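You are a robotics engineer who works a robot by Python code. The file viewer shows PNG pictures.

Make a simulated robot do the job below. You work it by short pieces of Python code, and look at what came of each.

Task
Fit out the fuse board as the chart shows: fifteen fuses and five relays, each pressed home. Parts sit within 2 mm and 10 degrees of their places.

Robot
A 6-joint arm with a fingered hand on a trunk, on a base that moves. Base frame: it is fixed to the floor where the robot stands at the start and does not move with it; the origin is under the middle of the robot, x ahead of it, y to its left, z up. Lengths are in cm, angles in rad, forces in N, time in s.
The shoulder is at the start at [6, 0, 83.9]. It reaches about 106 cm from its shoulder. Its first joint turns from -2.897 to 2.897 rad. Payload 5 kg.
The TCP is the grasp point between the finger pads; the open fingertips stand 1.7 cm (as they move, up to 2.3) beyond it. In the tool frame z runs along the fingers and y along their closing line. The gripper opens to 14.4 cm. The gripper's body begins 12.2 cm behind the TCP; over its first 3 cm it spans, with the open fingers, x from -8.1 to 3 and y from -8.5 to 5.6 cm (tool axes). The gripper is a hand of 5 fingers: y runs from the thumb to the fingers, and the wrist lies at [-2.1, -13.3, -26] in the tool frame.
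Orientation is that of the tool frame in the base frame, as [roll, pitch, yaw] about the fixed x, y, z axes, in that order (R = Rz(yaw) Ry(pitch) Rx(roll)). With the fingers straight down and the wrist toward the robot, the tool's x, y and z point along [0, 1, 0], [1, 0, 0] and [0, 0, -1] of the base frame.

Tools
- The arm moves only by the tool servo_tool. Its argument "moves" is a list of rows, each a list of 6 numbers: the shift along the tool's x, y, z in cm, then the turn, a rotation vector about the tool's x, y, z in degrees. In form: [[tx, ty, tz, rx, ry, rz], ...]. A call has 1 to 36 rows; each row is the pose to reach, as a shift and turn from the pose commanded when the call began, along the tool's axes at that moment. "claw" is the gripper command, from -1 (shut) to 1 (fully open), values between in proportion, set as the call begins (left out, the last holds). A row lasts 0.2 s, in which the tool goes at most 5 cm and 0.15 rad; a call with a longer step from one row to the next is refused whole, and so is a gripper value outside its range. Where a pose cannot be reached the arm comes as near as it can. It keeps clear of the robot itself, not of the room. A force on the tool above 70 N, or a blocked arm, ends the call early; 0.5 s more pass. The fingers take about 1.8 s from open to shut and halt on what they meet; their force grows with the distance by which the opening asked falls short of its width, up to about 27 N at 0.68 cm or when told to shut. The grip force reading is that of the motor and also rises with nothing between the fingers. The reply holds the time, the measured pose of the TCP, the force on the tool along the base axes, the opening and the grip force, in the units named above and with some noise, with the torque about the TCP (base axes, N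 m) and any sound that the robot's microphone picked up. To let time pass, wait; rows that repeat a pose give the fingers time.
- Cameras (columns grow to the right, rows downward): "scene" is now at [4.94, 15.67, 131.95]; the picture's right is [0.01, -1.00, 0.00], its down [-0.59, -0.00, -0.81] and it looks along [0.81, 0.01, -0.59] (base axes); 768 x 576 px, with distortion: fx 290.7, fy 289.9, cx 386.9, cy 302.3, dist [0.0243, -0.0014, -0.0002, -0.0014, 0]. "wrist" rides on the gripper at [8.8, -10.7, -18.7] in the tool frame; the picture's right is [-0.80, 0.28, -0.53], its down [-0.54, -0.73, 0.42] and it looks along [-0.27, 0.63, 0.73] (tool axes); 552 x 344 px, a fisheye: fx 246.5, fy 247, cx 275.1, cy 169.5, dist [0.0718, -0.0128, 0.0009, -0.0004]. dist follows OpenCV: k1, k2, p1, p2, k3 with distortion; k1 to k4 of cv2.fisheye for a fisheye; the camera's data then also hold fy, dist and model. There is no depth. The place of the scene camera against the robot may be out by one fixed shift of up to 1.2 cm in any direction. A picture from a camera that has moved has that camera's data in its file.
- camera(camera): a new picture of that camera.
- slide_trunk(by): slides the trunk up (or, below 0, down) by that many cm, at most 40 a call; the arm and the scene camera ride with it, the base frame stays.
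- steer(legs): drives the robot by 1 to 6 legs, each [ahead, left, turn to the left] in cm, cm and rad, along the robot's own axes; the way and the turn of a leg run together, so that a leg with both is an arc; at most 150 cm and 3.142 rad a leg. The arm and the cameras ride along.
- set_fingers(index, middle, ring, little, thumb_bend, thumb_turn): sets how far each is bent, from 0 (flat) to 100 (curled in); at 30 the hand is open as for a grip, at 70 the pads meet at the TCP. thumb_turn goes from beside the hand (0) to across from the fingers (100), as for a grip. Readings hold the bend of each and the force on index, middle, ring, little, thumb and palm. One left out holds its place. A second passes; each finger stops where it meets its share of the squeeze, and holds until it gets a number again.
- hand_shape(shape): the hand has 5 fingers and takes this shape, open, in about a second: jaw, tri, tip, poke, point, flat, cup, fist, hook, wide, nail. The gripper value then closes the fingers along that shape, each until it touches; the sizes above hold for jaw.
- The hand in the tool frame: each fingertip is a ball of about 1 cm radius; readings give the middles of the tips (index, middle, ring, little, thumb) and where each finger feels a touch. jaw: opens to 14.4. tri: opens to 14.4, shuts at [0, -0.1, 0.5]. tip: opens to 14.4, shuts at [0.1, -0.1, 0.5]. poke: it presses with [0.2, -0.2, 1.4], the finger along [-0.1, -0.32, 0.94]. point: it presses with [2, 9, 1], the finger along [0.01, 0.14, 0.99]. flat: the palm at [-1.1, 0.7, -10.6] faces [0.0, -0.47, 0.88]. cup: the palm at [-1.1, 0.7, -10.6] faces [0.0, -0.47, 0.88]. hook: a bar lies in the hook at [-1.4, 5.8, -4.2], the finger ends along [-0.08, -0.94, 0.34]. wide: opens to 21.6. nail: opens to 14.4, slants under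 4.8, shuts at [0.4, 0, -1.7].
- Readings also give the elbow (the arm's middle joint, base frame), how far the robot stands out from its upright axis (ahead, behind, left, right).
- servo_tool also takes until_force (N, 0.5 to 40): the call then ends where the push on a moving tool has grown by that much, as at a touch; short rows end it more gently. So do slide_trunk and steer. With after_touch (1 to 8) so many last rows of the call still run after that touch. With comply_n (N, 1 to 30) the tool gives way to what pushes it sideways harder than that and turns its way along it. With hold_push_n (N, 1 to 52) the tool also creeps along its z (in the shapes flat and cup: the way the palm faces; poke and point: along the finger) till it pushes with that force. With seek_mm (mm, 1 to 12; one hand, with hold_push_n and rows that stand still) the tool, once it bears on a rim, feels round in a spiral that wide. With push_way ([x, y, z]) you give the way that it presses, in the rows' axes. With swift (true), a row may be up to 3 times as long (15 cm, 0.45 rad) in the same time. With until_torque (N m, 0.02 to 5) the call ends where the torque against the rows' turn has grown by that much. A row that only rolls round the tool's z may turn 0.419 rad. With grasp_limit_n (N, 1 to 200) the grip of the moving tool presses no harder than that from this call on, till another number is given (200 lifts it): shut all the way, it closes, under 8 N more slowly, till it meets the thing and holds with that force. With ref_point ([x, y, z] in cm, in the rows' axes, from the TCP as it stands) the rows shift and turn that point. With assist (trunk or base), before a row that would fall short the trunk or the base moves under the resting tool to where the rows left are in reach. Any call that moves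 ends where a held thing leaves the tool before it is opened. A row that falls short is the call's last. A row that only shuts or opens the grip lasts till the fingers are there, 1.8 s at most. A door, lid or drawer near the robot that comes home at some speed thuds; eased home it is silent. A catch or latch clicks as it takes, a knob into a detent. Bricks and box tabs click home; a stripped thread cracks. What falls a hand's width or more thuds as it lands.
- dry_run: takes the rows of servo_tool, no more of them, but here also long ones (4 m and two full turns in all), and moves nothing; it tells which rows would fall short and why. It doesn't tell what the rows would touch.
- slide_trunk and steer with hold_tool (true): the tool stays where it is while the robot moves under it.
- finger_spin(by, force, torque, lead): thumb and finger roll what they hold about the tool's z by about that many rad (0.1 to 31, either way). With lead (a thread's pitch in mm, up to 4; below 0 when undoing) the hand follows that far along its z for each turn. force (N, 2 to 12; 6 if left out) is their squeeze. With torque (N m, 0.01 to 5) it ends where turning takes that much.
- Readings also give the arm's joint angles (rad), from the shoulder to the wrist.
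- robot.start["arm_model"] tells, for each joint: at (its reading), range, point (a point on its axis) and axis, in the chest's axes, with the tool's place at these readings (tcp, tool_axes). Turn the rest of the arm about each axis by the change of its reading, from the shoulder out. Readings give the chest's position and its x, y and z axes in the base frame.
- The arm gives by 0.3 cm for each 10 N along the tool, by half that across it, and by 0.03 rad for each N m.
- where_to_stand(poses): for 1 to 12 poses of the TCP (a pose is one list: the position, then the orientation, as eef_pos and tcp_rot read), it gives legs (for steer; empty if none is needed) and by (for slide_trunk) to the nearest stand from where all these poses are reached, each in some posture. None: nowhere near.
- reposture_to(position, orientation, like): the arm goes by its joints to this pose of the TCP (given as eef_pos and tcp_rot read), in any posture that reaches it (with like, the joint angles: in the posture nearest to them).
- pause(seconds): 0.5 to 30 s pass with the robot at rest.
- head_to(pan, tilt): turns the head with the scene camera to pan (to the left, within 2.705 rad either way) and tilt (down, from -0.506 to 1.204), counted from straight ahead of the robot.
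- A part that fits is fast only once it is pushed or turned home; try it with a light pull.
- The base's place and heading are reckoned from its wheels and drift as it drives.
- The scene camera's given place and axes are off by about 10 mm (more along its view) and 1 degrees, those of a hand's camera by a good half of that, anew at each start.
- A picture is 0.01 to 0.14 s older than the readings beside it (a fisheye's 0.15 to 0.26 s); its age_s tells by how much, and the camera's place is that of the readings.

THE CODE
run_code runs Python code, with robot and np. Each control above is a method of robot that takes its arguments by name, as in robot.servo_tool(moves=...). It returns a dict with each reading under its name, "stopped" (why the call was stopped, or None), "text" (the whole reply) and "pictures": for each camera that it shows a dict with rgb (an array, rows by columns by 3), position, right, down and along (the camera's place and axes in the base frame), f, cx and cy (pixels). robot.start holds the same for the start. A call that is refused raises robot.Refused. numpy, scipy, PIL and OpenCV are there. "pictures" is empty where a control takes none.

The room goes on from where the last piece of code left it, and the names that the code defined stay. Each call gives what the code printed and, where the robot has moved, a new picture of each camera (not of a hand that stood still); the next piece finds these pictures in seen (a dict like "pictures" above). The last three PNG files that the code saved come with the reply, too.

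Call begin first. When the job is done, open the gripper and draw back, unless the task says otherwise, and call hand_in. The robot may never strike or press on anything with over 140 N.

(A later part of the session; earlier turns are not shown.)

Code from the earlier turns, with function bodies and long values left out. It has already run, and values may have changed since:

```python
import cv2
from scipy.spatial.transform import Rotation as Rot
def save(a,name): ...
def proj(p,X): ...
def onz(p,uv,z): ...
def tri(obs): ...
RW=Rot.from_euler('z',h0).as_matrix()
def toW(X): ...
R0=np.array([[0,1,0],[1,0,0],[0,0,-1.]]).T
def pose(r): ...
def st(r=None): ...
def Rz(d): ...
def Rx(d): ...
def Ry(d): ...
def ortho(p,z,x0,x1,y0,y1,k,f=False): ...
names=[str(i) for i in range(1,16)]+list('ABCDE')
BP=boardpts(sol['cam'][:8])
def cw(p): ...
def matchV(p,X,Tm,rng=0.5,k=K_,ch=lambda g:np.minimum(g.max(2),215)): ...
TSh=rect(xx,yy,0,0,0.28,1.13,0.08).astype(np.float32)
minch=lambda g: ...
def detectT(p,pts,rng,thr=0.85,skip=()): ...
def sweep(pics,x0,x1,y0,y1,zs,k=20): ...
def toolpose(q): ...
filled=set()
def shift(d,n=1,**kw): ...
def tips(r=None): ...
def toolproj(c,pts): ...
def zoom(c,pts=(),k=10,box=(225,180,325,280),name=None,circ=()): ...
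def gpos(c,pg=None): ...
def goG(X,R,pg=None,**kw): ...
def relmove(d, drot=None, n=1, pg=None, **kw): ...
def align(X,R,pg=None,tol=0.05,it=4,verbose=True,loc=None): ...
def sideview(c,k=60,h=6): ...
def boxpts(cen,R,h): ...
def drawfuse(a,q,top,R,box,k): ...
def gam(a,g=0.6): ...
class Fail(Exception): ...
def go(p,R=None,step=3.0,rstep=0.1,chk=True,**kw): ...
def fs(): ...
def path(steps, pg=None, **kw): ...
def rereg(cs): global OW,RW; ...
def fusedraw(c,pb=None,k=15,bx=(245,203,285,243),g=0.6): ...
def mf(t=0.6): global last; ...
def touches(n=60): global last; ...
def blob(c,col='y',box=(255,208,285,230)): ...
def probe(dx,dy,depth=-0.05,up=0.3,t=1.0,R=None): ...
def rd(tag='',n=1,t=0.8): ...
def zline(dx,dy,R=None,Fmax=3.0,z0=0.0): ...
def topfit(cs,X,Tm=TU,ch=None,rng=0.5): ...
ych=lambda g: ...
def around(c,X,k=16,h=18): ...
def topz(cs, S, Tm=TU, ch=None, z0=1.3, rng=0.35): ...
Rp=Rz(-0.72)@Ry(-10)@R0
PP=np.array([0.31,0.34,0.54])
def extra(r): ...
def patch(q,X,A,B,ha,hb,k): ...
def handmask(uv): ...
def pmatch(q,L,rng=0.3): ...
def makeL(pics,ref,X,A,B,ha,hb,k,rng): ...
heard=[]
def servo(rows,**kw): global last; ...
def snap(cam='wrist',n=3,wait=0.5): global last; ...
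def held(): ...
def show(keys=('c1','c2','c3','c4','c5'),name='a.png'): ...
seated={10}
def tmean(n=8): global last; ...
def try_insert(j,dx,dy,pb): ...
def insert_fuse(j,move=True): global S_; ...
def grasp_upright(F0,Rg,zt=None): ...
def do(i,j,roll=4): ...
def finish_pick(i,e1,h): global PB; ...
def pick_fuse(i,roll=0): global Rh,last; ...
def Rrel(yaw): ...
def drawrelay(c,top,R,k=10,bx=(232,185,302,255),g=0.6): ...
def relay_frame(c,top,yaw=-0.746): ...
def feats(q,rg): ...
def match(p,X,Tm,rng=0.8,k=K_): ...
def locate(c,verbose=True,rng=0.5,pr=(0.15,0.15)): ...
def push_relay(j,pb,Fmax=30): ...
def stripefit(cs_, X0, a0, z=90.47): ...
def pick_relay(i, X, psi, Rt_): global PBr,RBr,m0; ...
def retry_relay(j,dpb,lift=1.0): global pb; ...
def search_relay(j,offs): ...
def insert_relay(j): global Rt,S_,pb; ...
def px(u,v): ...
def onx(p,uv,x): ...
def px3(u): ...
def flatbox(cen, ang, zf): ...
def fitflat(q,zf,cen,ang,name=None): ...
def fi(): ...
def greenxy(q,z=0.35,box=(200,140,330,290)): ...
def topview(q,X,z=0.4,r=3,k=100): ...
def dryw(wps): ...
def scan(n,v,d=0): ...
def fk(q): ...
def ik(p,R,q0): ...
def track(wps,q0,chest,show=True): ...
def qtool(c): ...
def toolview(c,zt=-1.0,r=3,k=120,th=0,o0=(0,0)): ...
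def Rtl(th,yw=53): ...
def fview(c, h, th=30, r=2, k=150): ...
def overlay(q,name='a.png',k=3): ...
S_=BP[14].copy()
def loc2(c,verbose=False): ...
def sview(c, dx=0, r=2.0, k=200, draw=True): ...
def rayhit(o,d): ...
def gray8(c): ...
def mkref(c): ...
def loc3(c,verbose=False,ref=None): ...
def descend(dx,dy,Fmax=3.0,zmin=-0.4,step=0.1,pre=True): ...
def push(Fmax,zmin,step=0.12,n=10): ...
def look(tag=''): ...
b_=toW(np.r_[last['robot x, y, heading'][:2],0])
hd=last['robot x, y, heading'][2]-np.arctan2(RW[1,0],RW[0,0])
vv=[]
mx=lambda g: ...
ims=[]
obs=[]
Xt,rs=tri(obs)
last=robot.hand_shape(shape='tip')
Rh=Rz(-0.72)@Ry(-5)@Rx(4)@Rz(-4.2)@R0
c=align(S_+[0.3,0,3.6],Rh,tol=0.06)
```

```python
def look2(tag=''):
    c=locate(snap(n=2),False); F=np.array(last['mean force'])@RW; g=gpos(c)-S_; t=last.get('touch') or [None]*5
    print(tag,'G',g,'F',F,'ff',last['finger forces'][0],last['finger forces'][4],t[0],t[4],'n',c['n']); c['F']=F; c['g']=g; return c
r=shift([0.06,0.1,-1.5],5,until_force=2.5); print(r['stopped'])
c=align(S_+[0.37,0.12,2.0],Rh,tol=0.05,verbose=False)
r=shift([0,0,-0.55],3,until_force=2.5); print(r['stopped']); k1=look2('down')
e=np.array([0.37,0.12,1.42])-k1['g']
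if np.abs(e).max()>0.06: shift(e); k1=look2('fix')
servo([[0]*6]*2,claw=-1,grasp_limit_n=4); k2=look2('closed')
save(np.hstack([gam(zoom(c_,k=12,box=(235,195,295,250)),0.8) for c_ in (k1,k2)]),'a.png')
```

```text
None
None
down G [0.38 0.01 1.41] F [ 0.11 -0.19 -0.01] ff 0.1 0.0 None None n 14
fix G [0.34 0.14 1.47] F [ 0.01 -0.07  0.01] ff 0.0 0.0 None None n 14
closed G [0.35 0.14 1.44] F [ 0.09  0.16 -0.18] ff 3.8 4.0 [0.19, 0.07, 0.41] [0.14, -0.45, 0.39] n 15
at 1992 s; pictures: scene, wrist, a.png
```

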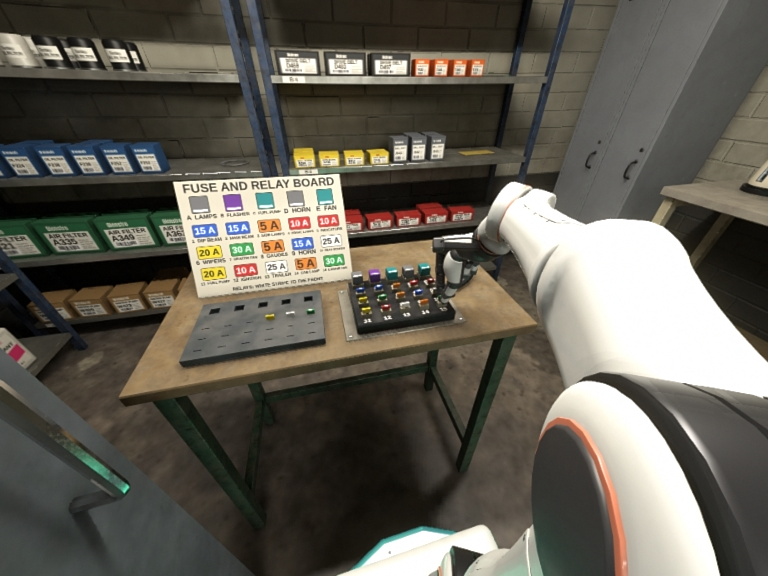

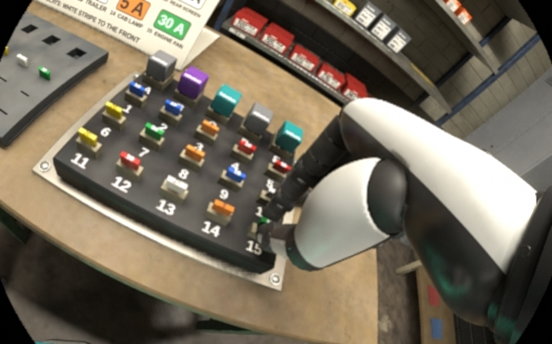

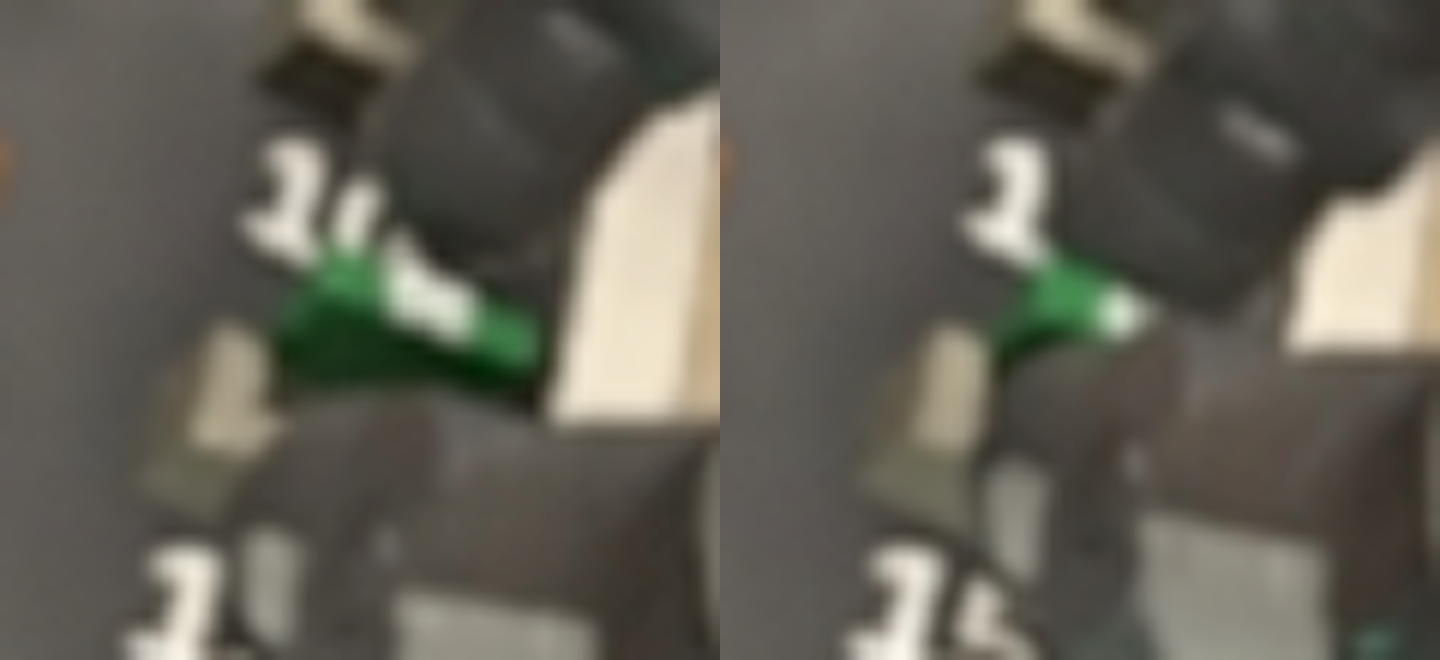

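```python
m=tmean(5); ty=m[:,1].mean(); print(m,ty)
xt=0.04-(ty+0.06)
shift([(xt-k2['g'][0])*0.6,-0.05,0]); k3=look2('x1')
shift([xt-k3['g'][0],0.03-k3['g'][1],0],grasp_limit_n=11); servo([[0]*6]*2); k4=look2('x2')
n0=len(heard); ks_=[k4]
for k in range(12):
    F=ks_[-1]['F']
    if len(heard)>n0 or F[2]>14 or not held(): break
    shift(np.r_[np.clip(F[:2]*0.025,-0.05,0.05),-0.17]); ks_.append(look2('push'))
print(heard[n0:])
save(np.hstack([gam(zoom(c_,k=10,box=(235,195,295,250)),0.8) for c_ in (k4,ks_[len(ks_)//2],ks_[-1])]),'a.png')
```

```text
[[ 0.21  0.14  0.4 ]
 [ 0.1  -0.39  0.33]] -0.127
x1 G [0.18 0.1  1.48] F [0.07 0.62 0.03] ff 4.0 3.8 [0.09, 0.17, 0.44] [0.05, -0.4, 0.32] n 15
x2 G [0.09 0.06 1.41] F [0.21 0.35 0.07] ff 10.1 9.5 [0.17, 0.15, 0.42] [0.11, -0.44, 0.2] n 16
push G [0.07 0.08 1.33] F [ 1.12 -0.17  1.47] ff 10.2 9.8 [0.27, 0.04, 0.39] [0.1, -0.3, 0.35] n 16
push G [0.15 0.03 1.25] F [0.1  0.23 3.12] ff 9.9 10.5 [0.18, 0.14, 0.31] [0.07, -0.43, 0.28] n 15
push G [0.17 0.04 1.19] F [-0.94 -0.21  4.19] ff 9.9 10.8 [0.16, 0.09, 0.3] [0.11, -0.42, 0.25] n 16
push G [0.15 0.06 1.13] F [-0.44 -0.13  6.63] ff 10.2 10.5 [0.18, 0.03, 0.47] [0.12, -0.29, 0.35] n 15
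push G [0.16 0.06 1.07] F [-1.33  0.18  8.03] ff 10.3 11.7 [0.18, 0.15, 0.35] [-0.04, -0.31, 0.38] n 15
push G [0.1  0.07 1.  ] F [ 0.51 -0.45  9.88] ff 11.3 11.8 [0.16, 0.05, 0.38] [0.03, -0.33, 0.43] n 16
push G [0.12 0.04 0.72] F [-1.18 -0.02  8.23] ff 10.7 12.1 [0.22, 0.12, 0.42] [0.08, -0.29, 0.32] n 13
   HEARD snap
push G [0.09 0.03 0.59] F [ 0.55 -0.38  9.12] ff 12.0 11.9 [0.2, 0.1, 0.53] [0.07, -0.34, 0.42] n 16
[(2005.2, 'snap')]
at 2006 s; pictures: scene, wrist, a.png
```

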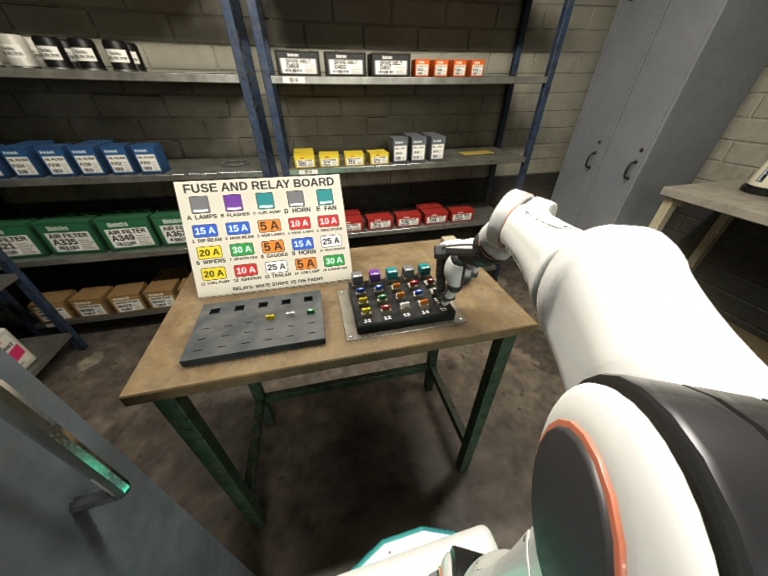

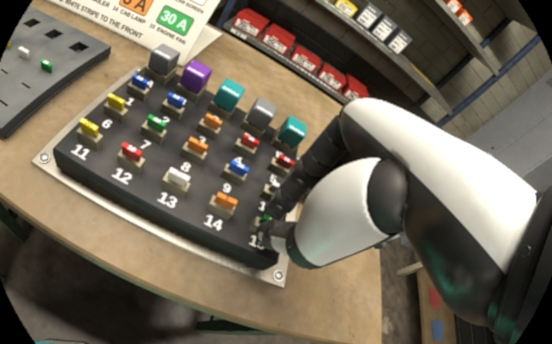

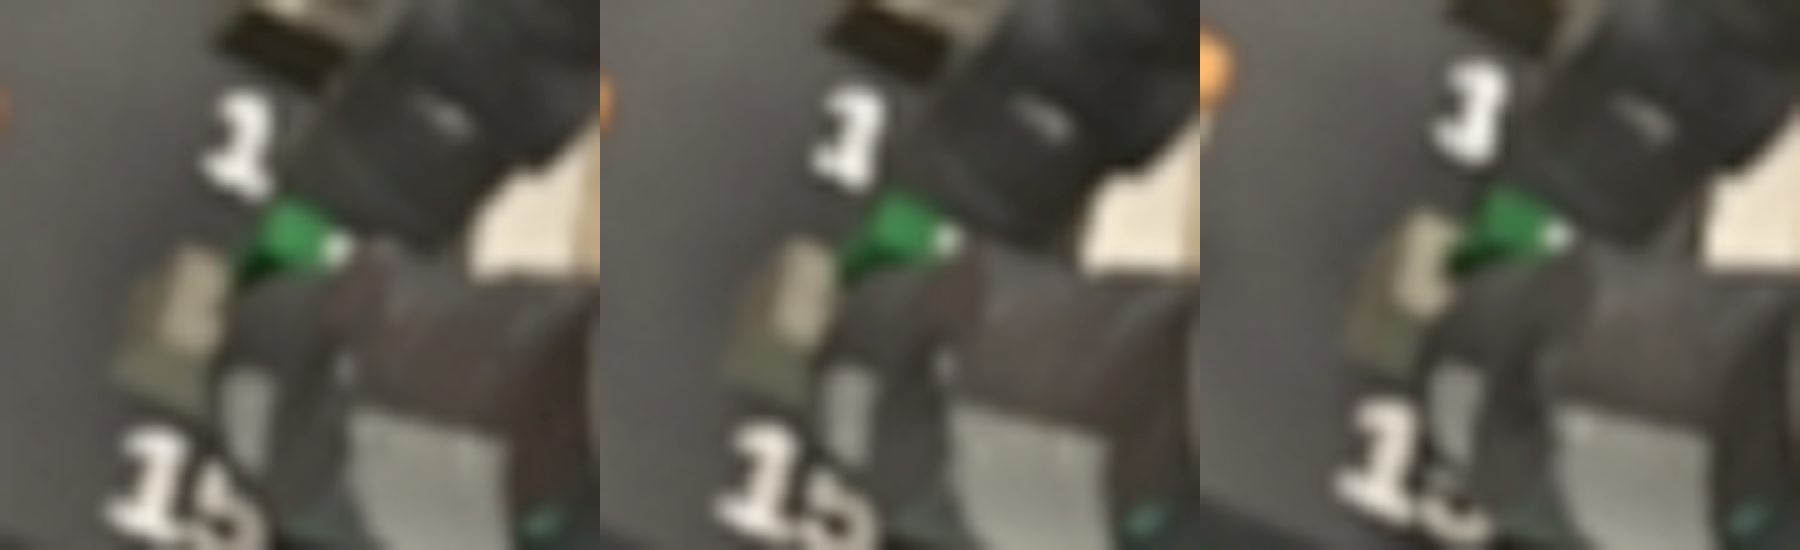

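```python
shift([0,0,-0.12]); F=look2('more')['F']
shift([0,0,0.052*F[2]],2)
for k in range(6):
    F=mf(0.5); print(F)
    if F[2]<-1.5: break
    shift([0,0,0.1])
look2('pull')
shift([0,0,-0.12]); servo([[0]*6]*3,claw=-0.85); seated.add(14)
shift([0,0,3.5],3)
go(np.array([52,-22,98.]),R0)
c=locate(snap(n=4)); overlay(c['q']); save(around(c,S_+[0,0,0.6],k=20,h=22),'b.png')
```

```text
more G [0.1  0.03 0.51] F [ 0.25  0.18 10.16] ff 12.8 12.4 [0.25, 0.12, 0.51] [0.09, -0.39, 0.42] n 13
[ 1.64 -0.51  2.76]
[ 0.4  -1.77  1.55]
[ 1.97 -1.08 -0.33]
[ 1.88 -1.49 -0.17]
[ 1.5  -1.29 -0.22]
[ 1.39 -1.19 -0.65]
pull G [0.13 0.08 0.76] F [-0.54 -0.43 -2.39] ff 9.3 9.9 [0.24, 0.11, 0.24] [0.18, -0.27, 0.33] n 17
  vis [ 52.1  -22.03  97.98] [ 0.05 -0.09 -0.16] vis-read [-0.03  0.11 -0.07] n 28 res 0.41
at 2019 s; pictures: scene, wrist, a.png, b.png
```

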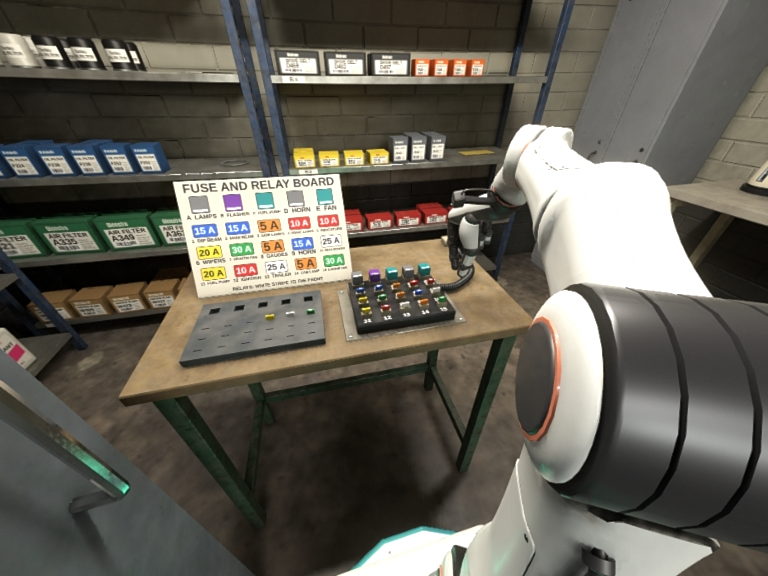

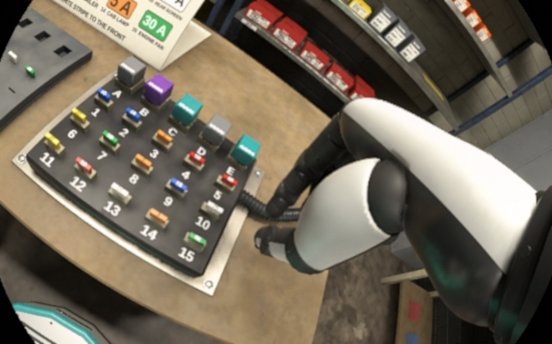

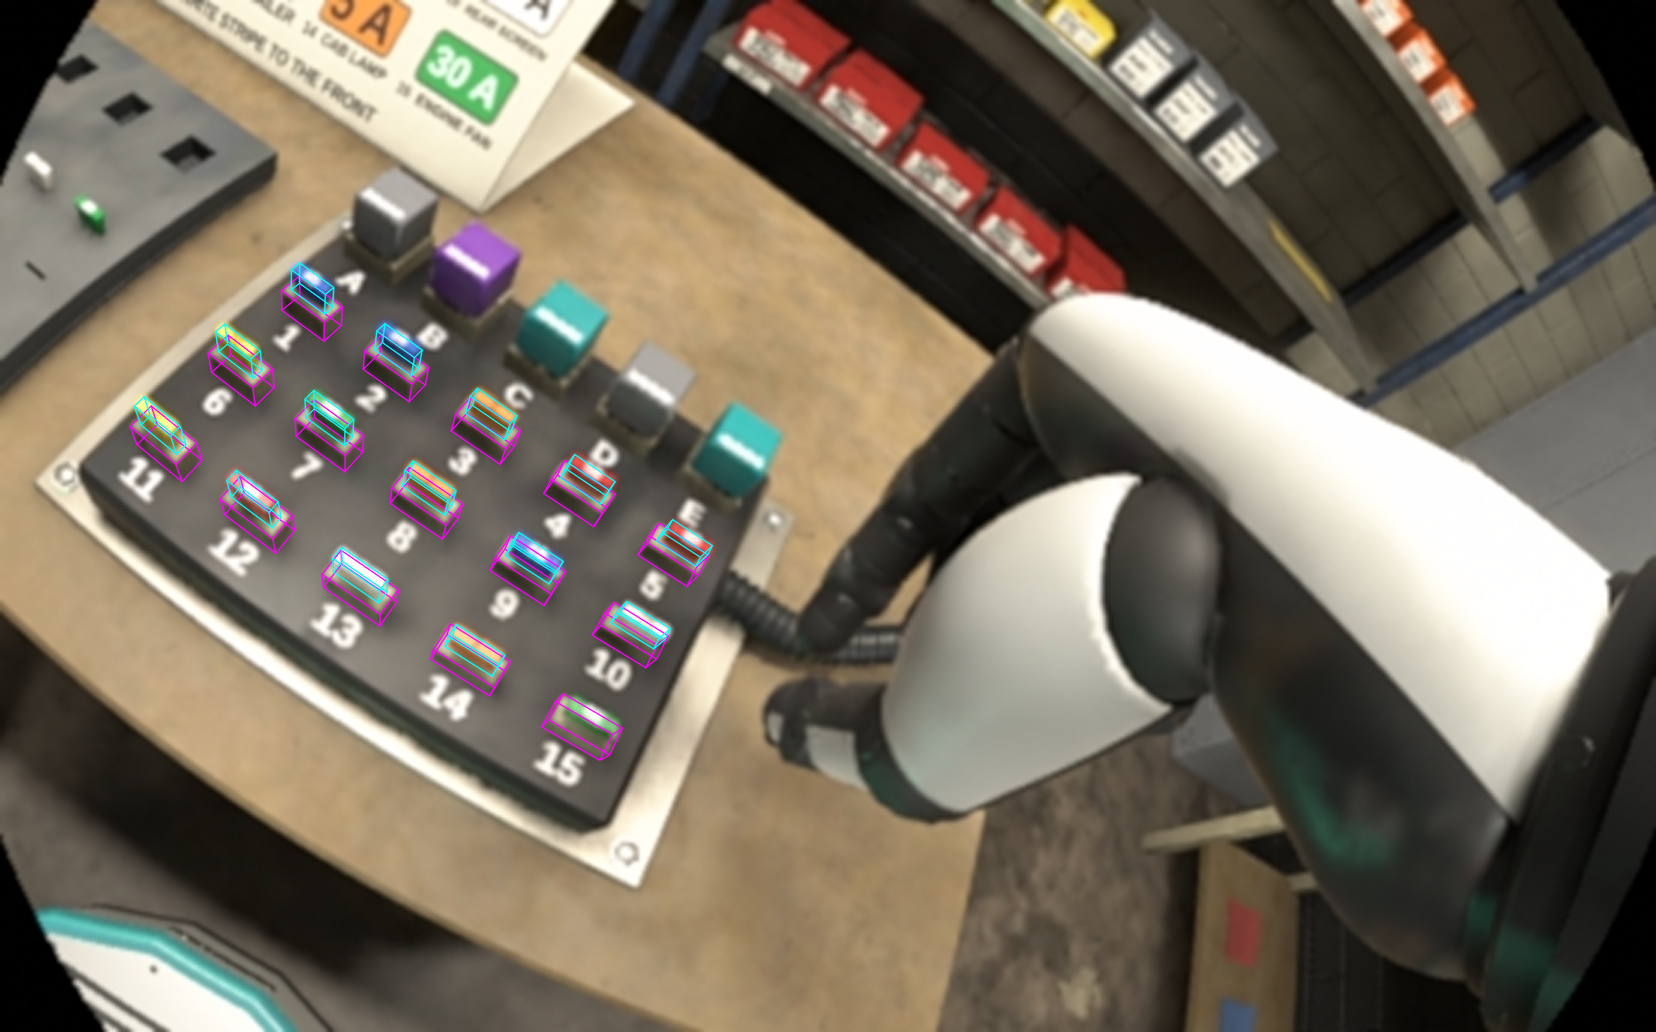

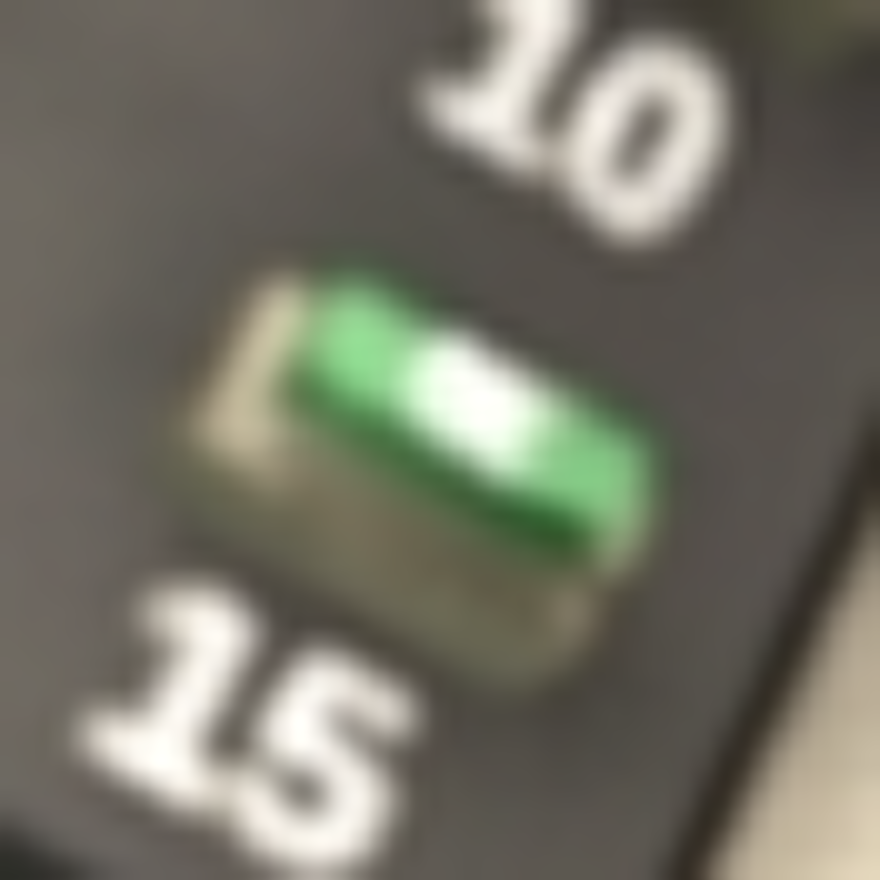

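```python
fv=[c]
for P_,R_ in (([58,-23,100],R0),([62,-14,101],R0),([60,-6,102],R0),([53,-12,100],R0),([49,-18,100],Rz(-10)@R0),([50,-26,98],Rz(12)@R0),([64,-22,100],Rz(-10)@R0)):
    go(np.array(P_,float),R_); fv.append(locate(snap(n=3),False)); print(fv[-1]['n'],end=' ')
print()
for j in range(15):
    ok=[v for v in fv if not handmask(proj(v['q'],[BP[j]+[0,1.1,1.2],BP[j]+[0,-1.1,1.2]])).any()]
    r1=topz(ok,BP[j],ch=mx,z0=1.25)
    print(names[j],len(ok),r1)
save(gam(ortho(fv[1]['q'],91.8,45,67,-21,5,50),0.8),'a.png')
```

```text
30 31 43 34 31 26 16 
1 8 (array([0.05, 0.03, 1.12]), np.float64(0.6))
2 8 (array([-0.02, -0.  ,  1.41]), np.float64(0.4))
3 8 (array([ 0.  , -0.07,  1.19]), np.float64(1.2))
4 7 (array([ 0.01, -0.01,  1.32]), np.float64(0.8))
5 7 (array([-0.04, -0.  ,  1.26]), np.float64(2.2))
6 7 (array([0.01, 0.08, 1.23]), np.float64(0.3))
7 8 (array([-0.02, -0.1 ,  1.36]), np.float64(1.1))
8 8 (array([ 0.03, -0.01,  1.2 ]), np.float64(0.9))
9 7 (array([-0.02,  0.  ,  1.28]), np.float64(1.1))
10 7 (array([-0.05, -0.03,  1.31]), np.float64(0.9))
11 7 (array([0.04, 0.03, 1.2 ]), np.float64(0.4))
12 7 (array([0.03, 0.05, 1.16]), np.float64(0.8))
13 8 (array([0.03, 0.02, 1.14]), np.float64(0.6))
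14 5 (array([0.02, 0.03, 1.22]), np.float64(0.4))
15 5 (array([-0.  ,  0.13,  1.33]), np.float64(1.1))
at 2031 s; pictures: scene, wrist, a.png
```

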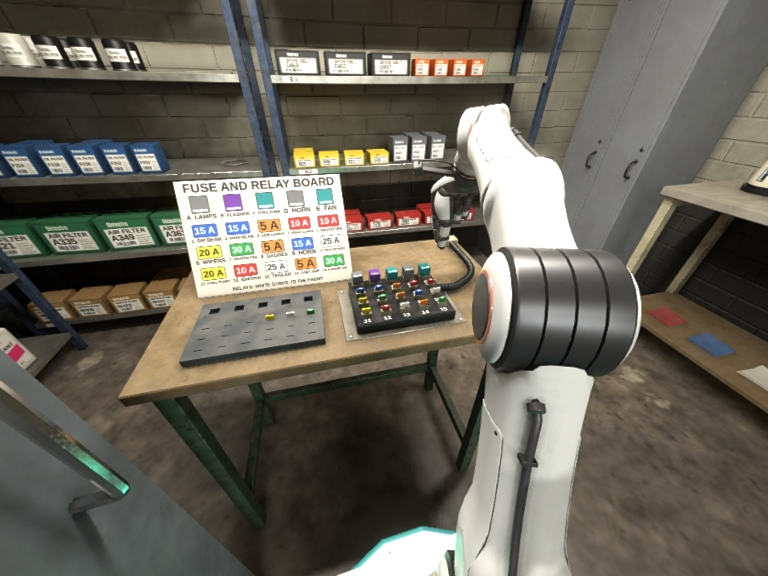

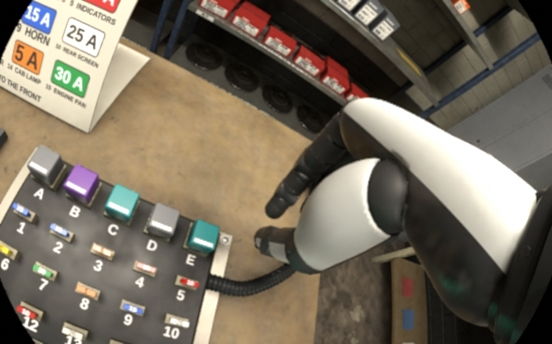

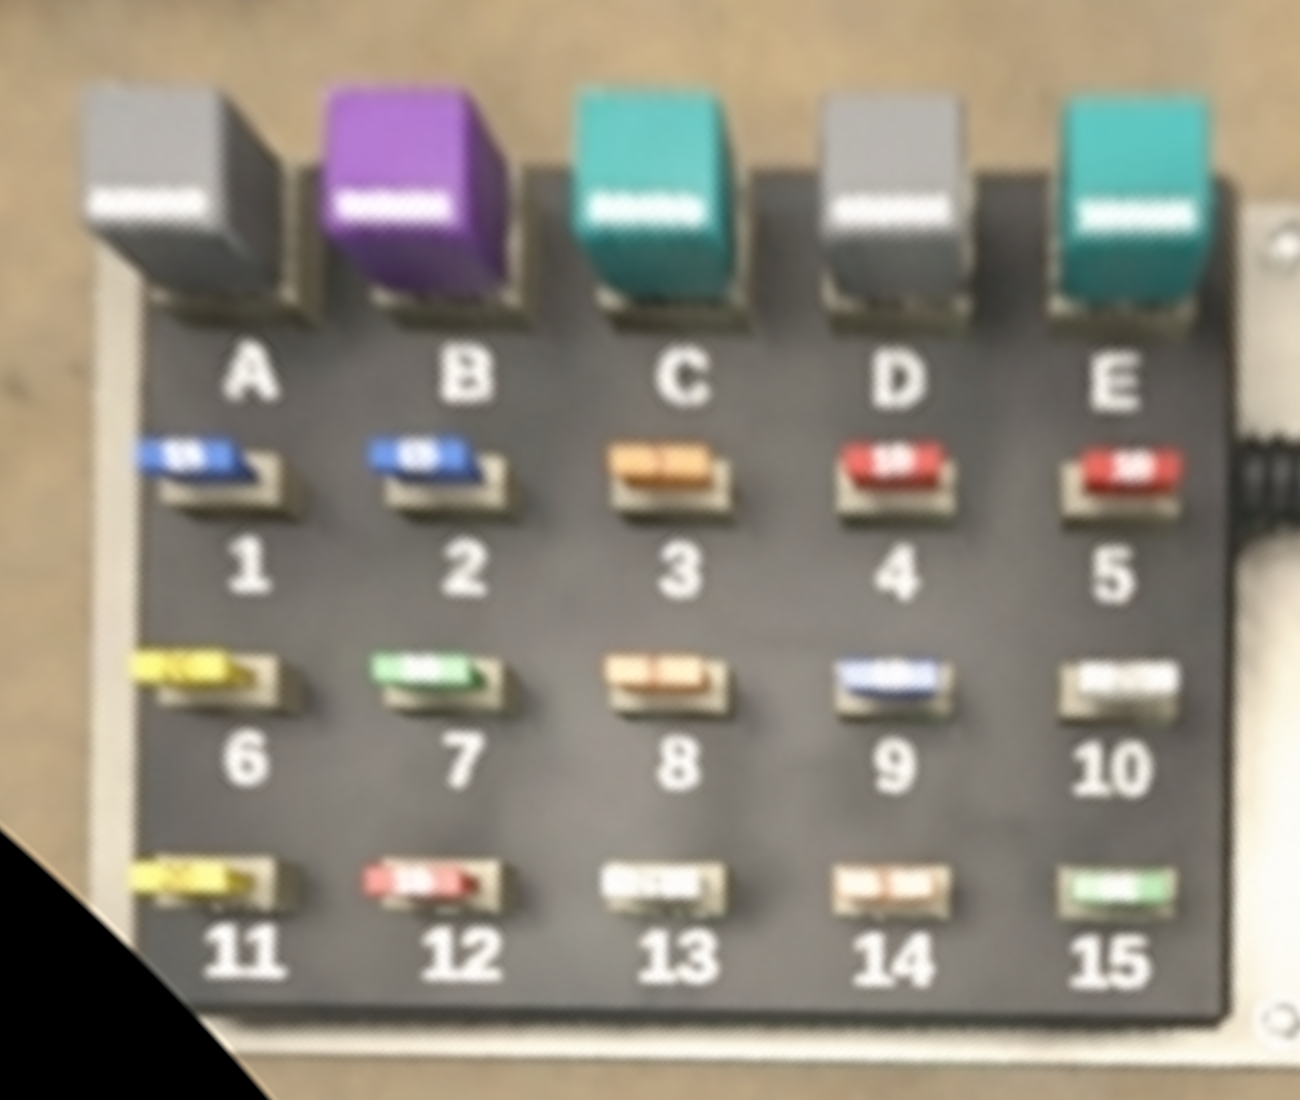

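```python
ch=toW(last['chest position'])
Rl=Rz(25)@Ry(-35)@R0
w=[([54,-22,101],Rz(15)@Ry(-10)@R0),([50,-22,98.5],Rl)]
track(w,last['joint angles'],ch); print(dryw(w))
Rl2=Rz(-25)@Ry(-35)@R0
w2=[([54,-22,101],Rz(-15)@Ry(-10)@R0),([50,-25,98.5],Rl2)]
track(w2,last['joint angles'],ch); print(dryw(w2))
for j in range(15,20):
    obs=[]
    X0=BP[j]+[-0.95,0,2.55]
    for v in fv:
        if handmask(proj(v['q'],[X0+[0,1.5,0],X0+[0,-1.5,0]])).any(): continue
        uv,s=matchV(v['q'],X0,TSh,0.6,ch=minch)
        if uv is not None and s>0.75: obs.append((v['q'],uv))
    if len(obs)>1:
        Y,rs=tri(obs); print(names[j],len(obs),Y-BP[j],np.abs(rs).max(),stripefit(fv[:3],Y,-0.72)[:2])
    else: print(names[j],'few',len(obs))
```

```text
[ 54. -22. 101.] q [ 0.59  0.05  1.54  0.34  1.24 -1.39] err 0.00 step 0.11 margin 1.02 elbow [  3.42  -5.66 121.22] wrist [ 37.5  -28.63 124.31]
[ 50.  -22.   98.5] q [ 0.84 -0.02  1.92  0.94  1.43 -2.22] err 0.00 step 0.12 margin 0.65 elbow [  0.83  -4.84 121.52] wrist [ 27.48 -34.85 112.17]
(6, 'every row is in reach\n')
[ 54. -22. 101.] q [ 0.42 -0.11  1.71 -0.05  0.85 -0.47] err 0.00 step 0.21 margin 0.86 elbow [ -1.09  -2.59 121.66] wrist [ 36.4  -19.49 124.31]
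[ 50.  -25.   98.5] q [ 0.46 -0.41  2.27  0.81  0.04 -0.84] err 0.00 step 0.52 margin 0.30 elbow [-10.48   2.1  120.11] wrist [ 25.68 -16.01 112.17]
(5, 'every row is in reach\n')
A 8 [-0.91 -0.    2.5 ] 0.3 (np.float32(0.947759), np.float64(-0.7199999999999998))
B 8 [-0.94  0.04  2.51] 0.2 (np.float32(0.9719828), np.float64(-0.7199999999999998))
C 7 [-0.94 -0.06  2.5 ] 0.2 (np.float32(0.97516733), np.float64(-0.7199999999999998))
D 6 [-0.91 -0.02  2.51] 0.2 (np.float32(0.96229887), np.float64(0.28000000000000025))
E 5 [-0.95 -0.01  2.48] 0.3 (np.float32(0.8783254), np.float64(0.28000000000000025))
at 2031 s; pictures: scene, wrist
```

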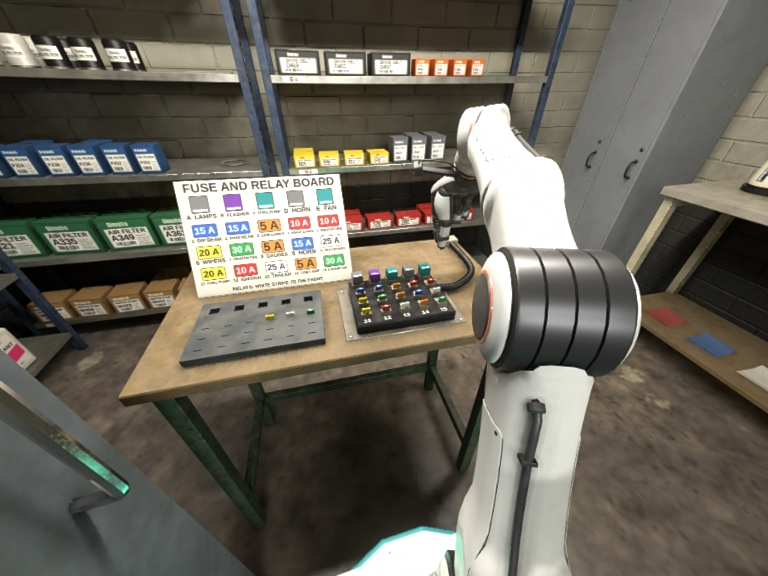

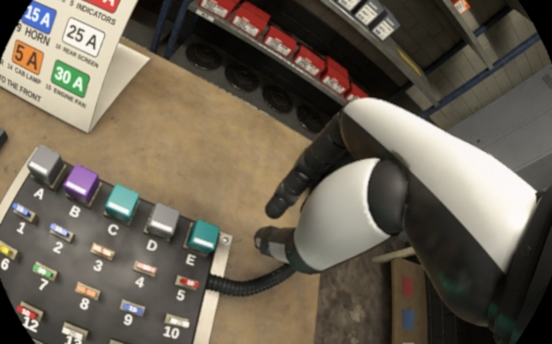

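```python
go(np.array([54,-22,101.]),Rz(15)@Ry(-10)@R0); go(np.array([53,-22,96.5]),Rl,step=2); st()
cl_=locate(snap(n=6))
def upview(q,j,k=110):
    ys=1.6-(np.arange(int(3.2*k))+.5)/k; zs=2.0-(np.arange(int(3.0*k))+.5)/k; yy,zz=np.meshgrid(ys,zs); Rb=Rz(-0.72)
    X=BP[j]+np.stack([np.full_like(yy,-0.22),yy,zz],-1).reshape(-1,3)@Rb.T
    uv=proj(q,X).reshape(yy.shape+(2,)).astype(np.float32); o=gam(np.clip(cv2.remap(q['f32'],uv[...,0],uv[...,1],cv2.INTER_CUBIC),0,255),0.75)
    for z_ in (0,1.23):
        for x0_,x1_ in ((0,45),(int(3.2*k)-45,int(3.2*k))): cv2.line(o,(x0_,int((2-z_)*k)),(x1_,int((2-z_)*k)),(255,0,255),1)
    cv2.line(o,(int(1.6*k)-8,int(2*k)),(int(1.6*k)+8,int(2*k)),(255,0,255),1)
    cv2.putText(o,names[j],(4,20),0,0.7,(255,255,0),2); return o
save(np.vstack([np.hstack([upview(cl_['q'],5*r+i) for i in range(5)]) for r in range(3)]),'a.png')
```

```text
t 2034.2 p [ 52.78 -22.03  96.48] rot [  7.94 -34.29  24.09] F [-0.22 -0.02  0.5 ] gap 0.99 gf 0.2 q [0.815, 0.044, 0.0, 1.888, 0.986, 1.368, -2.217] elbow [  2.65  -6.57 121.25] chest [-7.26 -2.55 86.06] stop None
  vis [ 52.61 -21.96  96.34] [  8.24 -33.98  23.91] vis-read [-0.17  0.02 -0.09] n 34 res 0.21
at 2035 s; pictures: scene, wrist, a.png
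```

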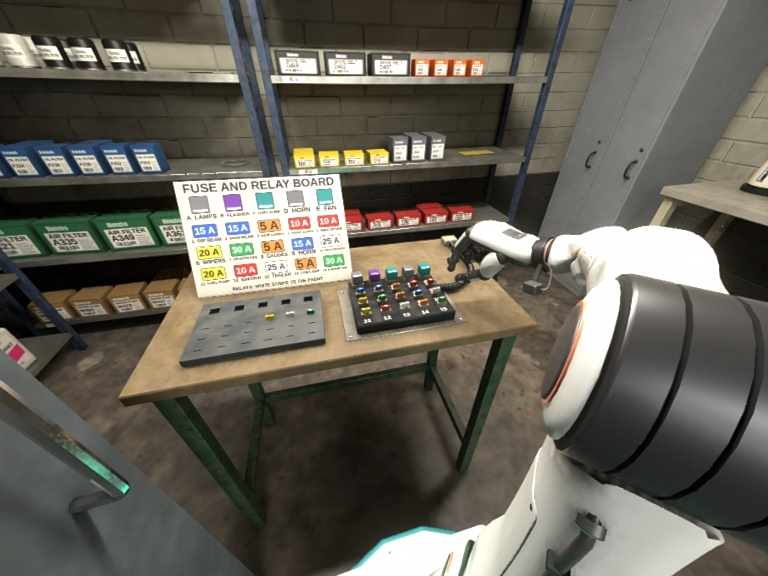

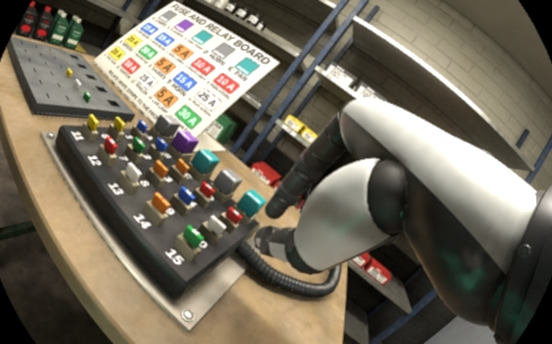

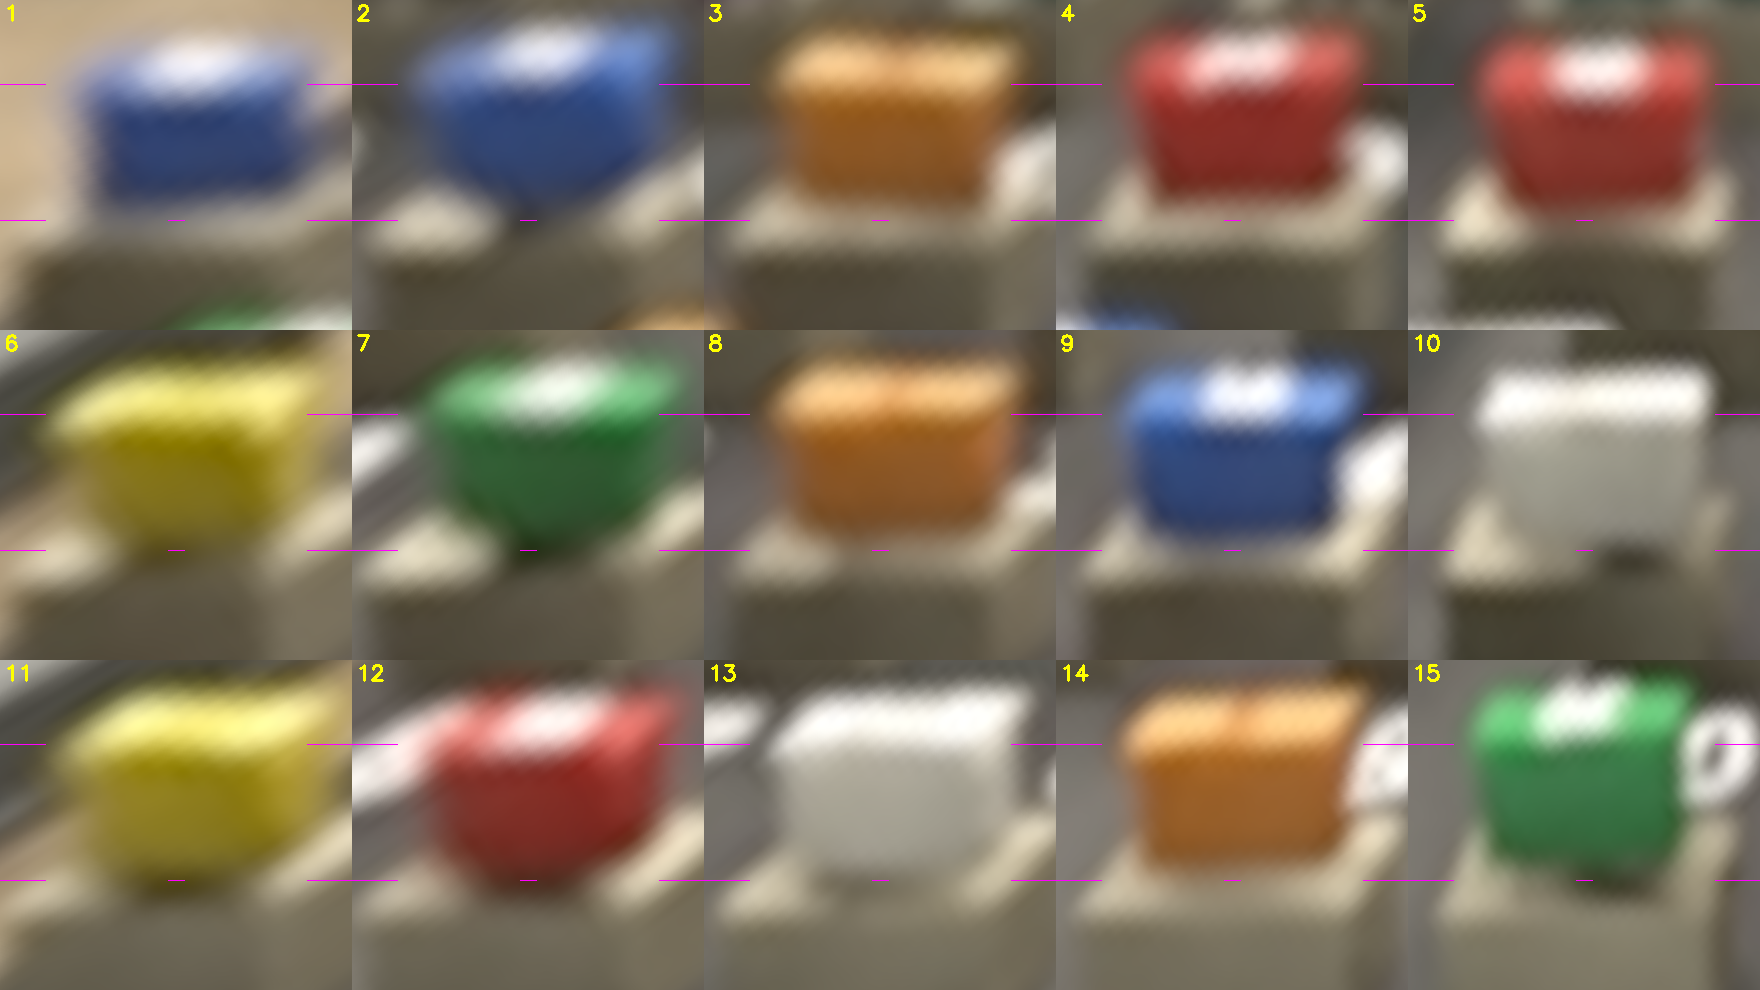

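```python
go(np.array([54,-22,101.]),Rz(15)@Ry(-10)@R0); go(np.array([52,-18,100.]),Rp)
last=robot.hand_shape(shape='poke'); print(last['fingertips'])
def poke(j,Fmax=12.5):
    S=BP[j]; p=pose(last)[0]
    goG(S+[0,0,4.6],Rp,PP,step=2.5); goG(S+[0,0,2.9],Rp,PP,step=1)
    c=align(S+[0,0,2.75],Rp,PP,tol=0.05,verbose=False)
    shift([0,0,-0.35],2); log=[]; n0=len(heard)
    for k in range(12):
        c=locate(snap(n=1),False); F=np.array(last['mean force'])@RW; g=gpos(c,PP)-S; t=(last.get('touch') or [None])[0]
        log.append((g,F))
        if F[2]>Fmax or g[2]<1.5 or np.abs(F[:2]).max()>5: break
        shift(np.r_[np.clip(F[:2]*0.02,-0.04,0.04),-0.17])
    A=np.array([[g[2],F[2]] for g,F in log if F[2]>0.8]); fit=np.polyfit(A[:,1],A[:,0],1) if len(A)>2 else [np.nan,np.nan]
    print(names[j],'touch height %.2f'%(fit[1]-1),'cm/N %.3f'%fit[0],' '.join('(%.2f|%.1f)'%(g[2],F[2]) for g,F in log),'xy',g[:2],'Fxy',F[:2],heard[n0:])
    shift([0,0,2.6],3)
poke(14); poke(14); poke(13); poke(1); poke(1); poke(0)
```

```text
[[0.25, 0.72, 0.64], [-1.34, -0.49, -6.04], [-3.59, -1.03, -7.55], [-5.55, -1.34, -7.94], [1.43, 0.03, -5.61]]
15 touch height 1.32 cm/N -0.047 (2.41|0.1) (2.26|0.5) (2.16|2.4) (2.12|4.9) (2.07|6.1) (1.94|8.2) (1.91|9.4) (1.78|10.1) xy [ 0.29 -0.26] Fxy [ 5.51 -2.37] []
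15 touch height 1.09 cm/N -0.016 (2.39|0.1) (2.27|0.2) (2.14|0.7) (2.06|3.0) (2.03|4.6) (1.95|6.1) (1.97|8.8) xy [ 0.35 -0.42] Fxy [ 8.21 -3.8 ] []
14 touch height 1.16 cm/N -0.031 (2.40|-0.5) (2.28|0.3) (2.18|3.6) (2.00|2.9) (1.95|5.3) (1.89|7.3) (1.90|9.7) (1.80|11.5) (1.77|12.9) xy [ 0.21 -0.09] Fxy [ 7.31 -1.37] []
2 touch height 1.17 cm/N -0.021 (2.35|-0.4) (2.26|0.3) (2.18|2.5) (2.09|3.9) (2.01|5.7) (1.97|7.8) (1.93|9.9) (1.88|11.8) (1.91|15.0) xy [-0.04  0.05] Fxy [-2.26  1.09] []
2 touch height 1.10 cm/N -0.016 (2.37|-0.3) (2.23|0.5) (2.12|1.1) (2.03|3.2) (2.00|4.5) (1.94|7.7) (1.94|9.5) (1.91|13.1) xy [-0.11  0.03] Fxy [-1.07 -0.08] []
1 touch height 1.10 cm/N -0.018 (2.50|0.0) (2.31|-0.2) (2.12|1.0) (2.05|3.2) (1.96|4.1) (1.99|6.8) (1.96|9.1) xy [ 0.31 -0.04] Fxy [ 5.74 -1.05] []
at 2131 s; pictures: scene, wrist
```

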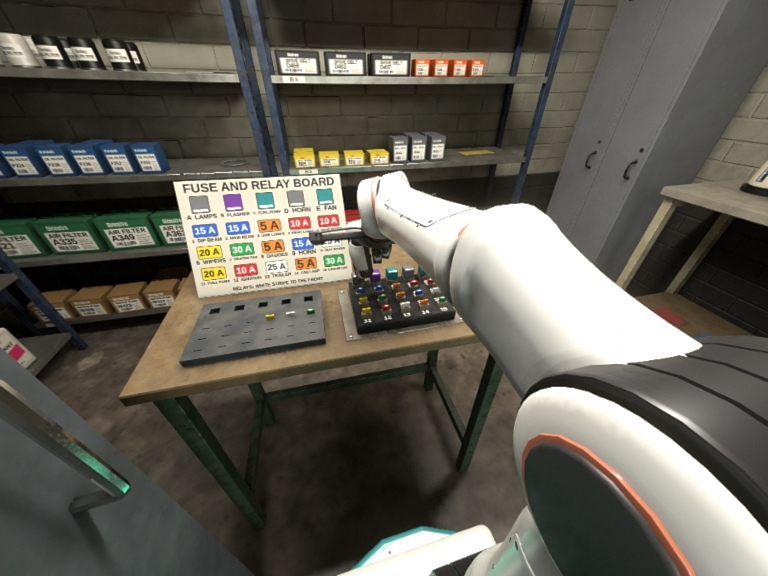

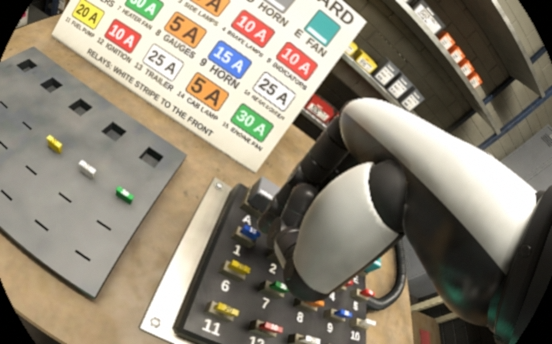

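```python
def survey(js=range(15),show=True):
    global fv,cl_
    p=pose(last)[0]; go(np.array([p[0],p[1],100.]),pose(last)[1])
    fv=[]
    for P_,R_ in (([60,-8,102],R0),([62,-22,100],R0),([56,-23,99],R0),([50,-24,98],Rz(8)@R0)):
        go(np.array(P_,float),R_); fv.append(locate(snap(n=3),False))
    go(np.array([54,-22,100.]),Rz(15)@Ry(-10)@R0); go(np.array([53,-22,96.5]),Rl,step=2); cl_=locate(snap(n=6),False)
    go(np.array([54,-22,100.]),Rz(15)@Ry(-10)@R0)
    if show: save(np.vstack([np.hstack([upview(cl_['q'],5*r+i) for i in range(5)]) for r in range(3)]),'a.png')
def topdown2(q,j,z=1.15,k=110):
    o=gam(ortho(q,BP[j][2]+z,BP[j][0]-1.0,BP[j][0]+1.0,BP[j][1]-1.6,BP[j][1]+1.6,k),0.9)
    cv2.rectangle(o,(int((1.6-0.97)*k),int((1-0.27)*k)),(int((1.6+0.97)*k),int((1+0.27)*k)),(255,0,255),1); cv2.putText(o,names[j],(4,20),0,0.7,(255,255,0),2); return o
cl_old=cl_
survey()
for j in range(15):
    ok=[v for v in fv+[cl_] if not handmask(proj(v['q'],[BP[j]+[0,1.1,1.2],BP[j]+[0,-1.1,1.2]])).any()]
    print(names[j],len(ok),topz(ok,BP[j],ch=mx,z0=1.2))
save(np.vstack([np.hstack([topdown2(fv[2]['q'],5*r+i) for i in range(5)]) for r in range(3)]),'b.png')
```

```text
1 5 (array([ 0.05, -0.03,  1.2 ]), np.float64(0.9))
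2 5 (array([0.07, 0.01, 1.11]), np.float64(0.6))
3 5 (array([-0.02, -0.09,  1.24]), np.float64(0.3))
4 5 (array([ 0.01, -0.01,  1.33]), np.float64(0.3))
5 5 (array([ 0.01, -0.  ,  1.16]), np.float64(1.2))
6 5 (array([0.01, 0.01, 1.22]), np.float64(1.0))
7 5 (array([0.06, 0.03, 1.15]), np.float64(1.3))
8 5 (array([ 0.01, -0.04,  1.26]), np.float64(0.2))
9 5 (array([-0.01,  0.01,  1.24]), np.float64(0.5))
10 5 (array([-0.03, -0.01,  1.23]), np.float64(0.5))
11 4 (array([0.04, 0.03, 1.19]), np.float64(0.4))
12 5 (array([0.01, 0.1 , 1.22]), np.float64(1.0))
13 5 (array([ 0.02, -0.01,  1.22]), np.float64(0.5))
14 4 (array([0.02, 0.05, 1.2 ]), np.float64(0.4))
15 4 (array([0.05, 0.11, 1.15]), np.float64(0.7))
at 2144 s; pictures: scene, wrist, a.png, b.png
```

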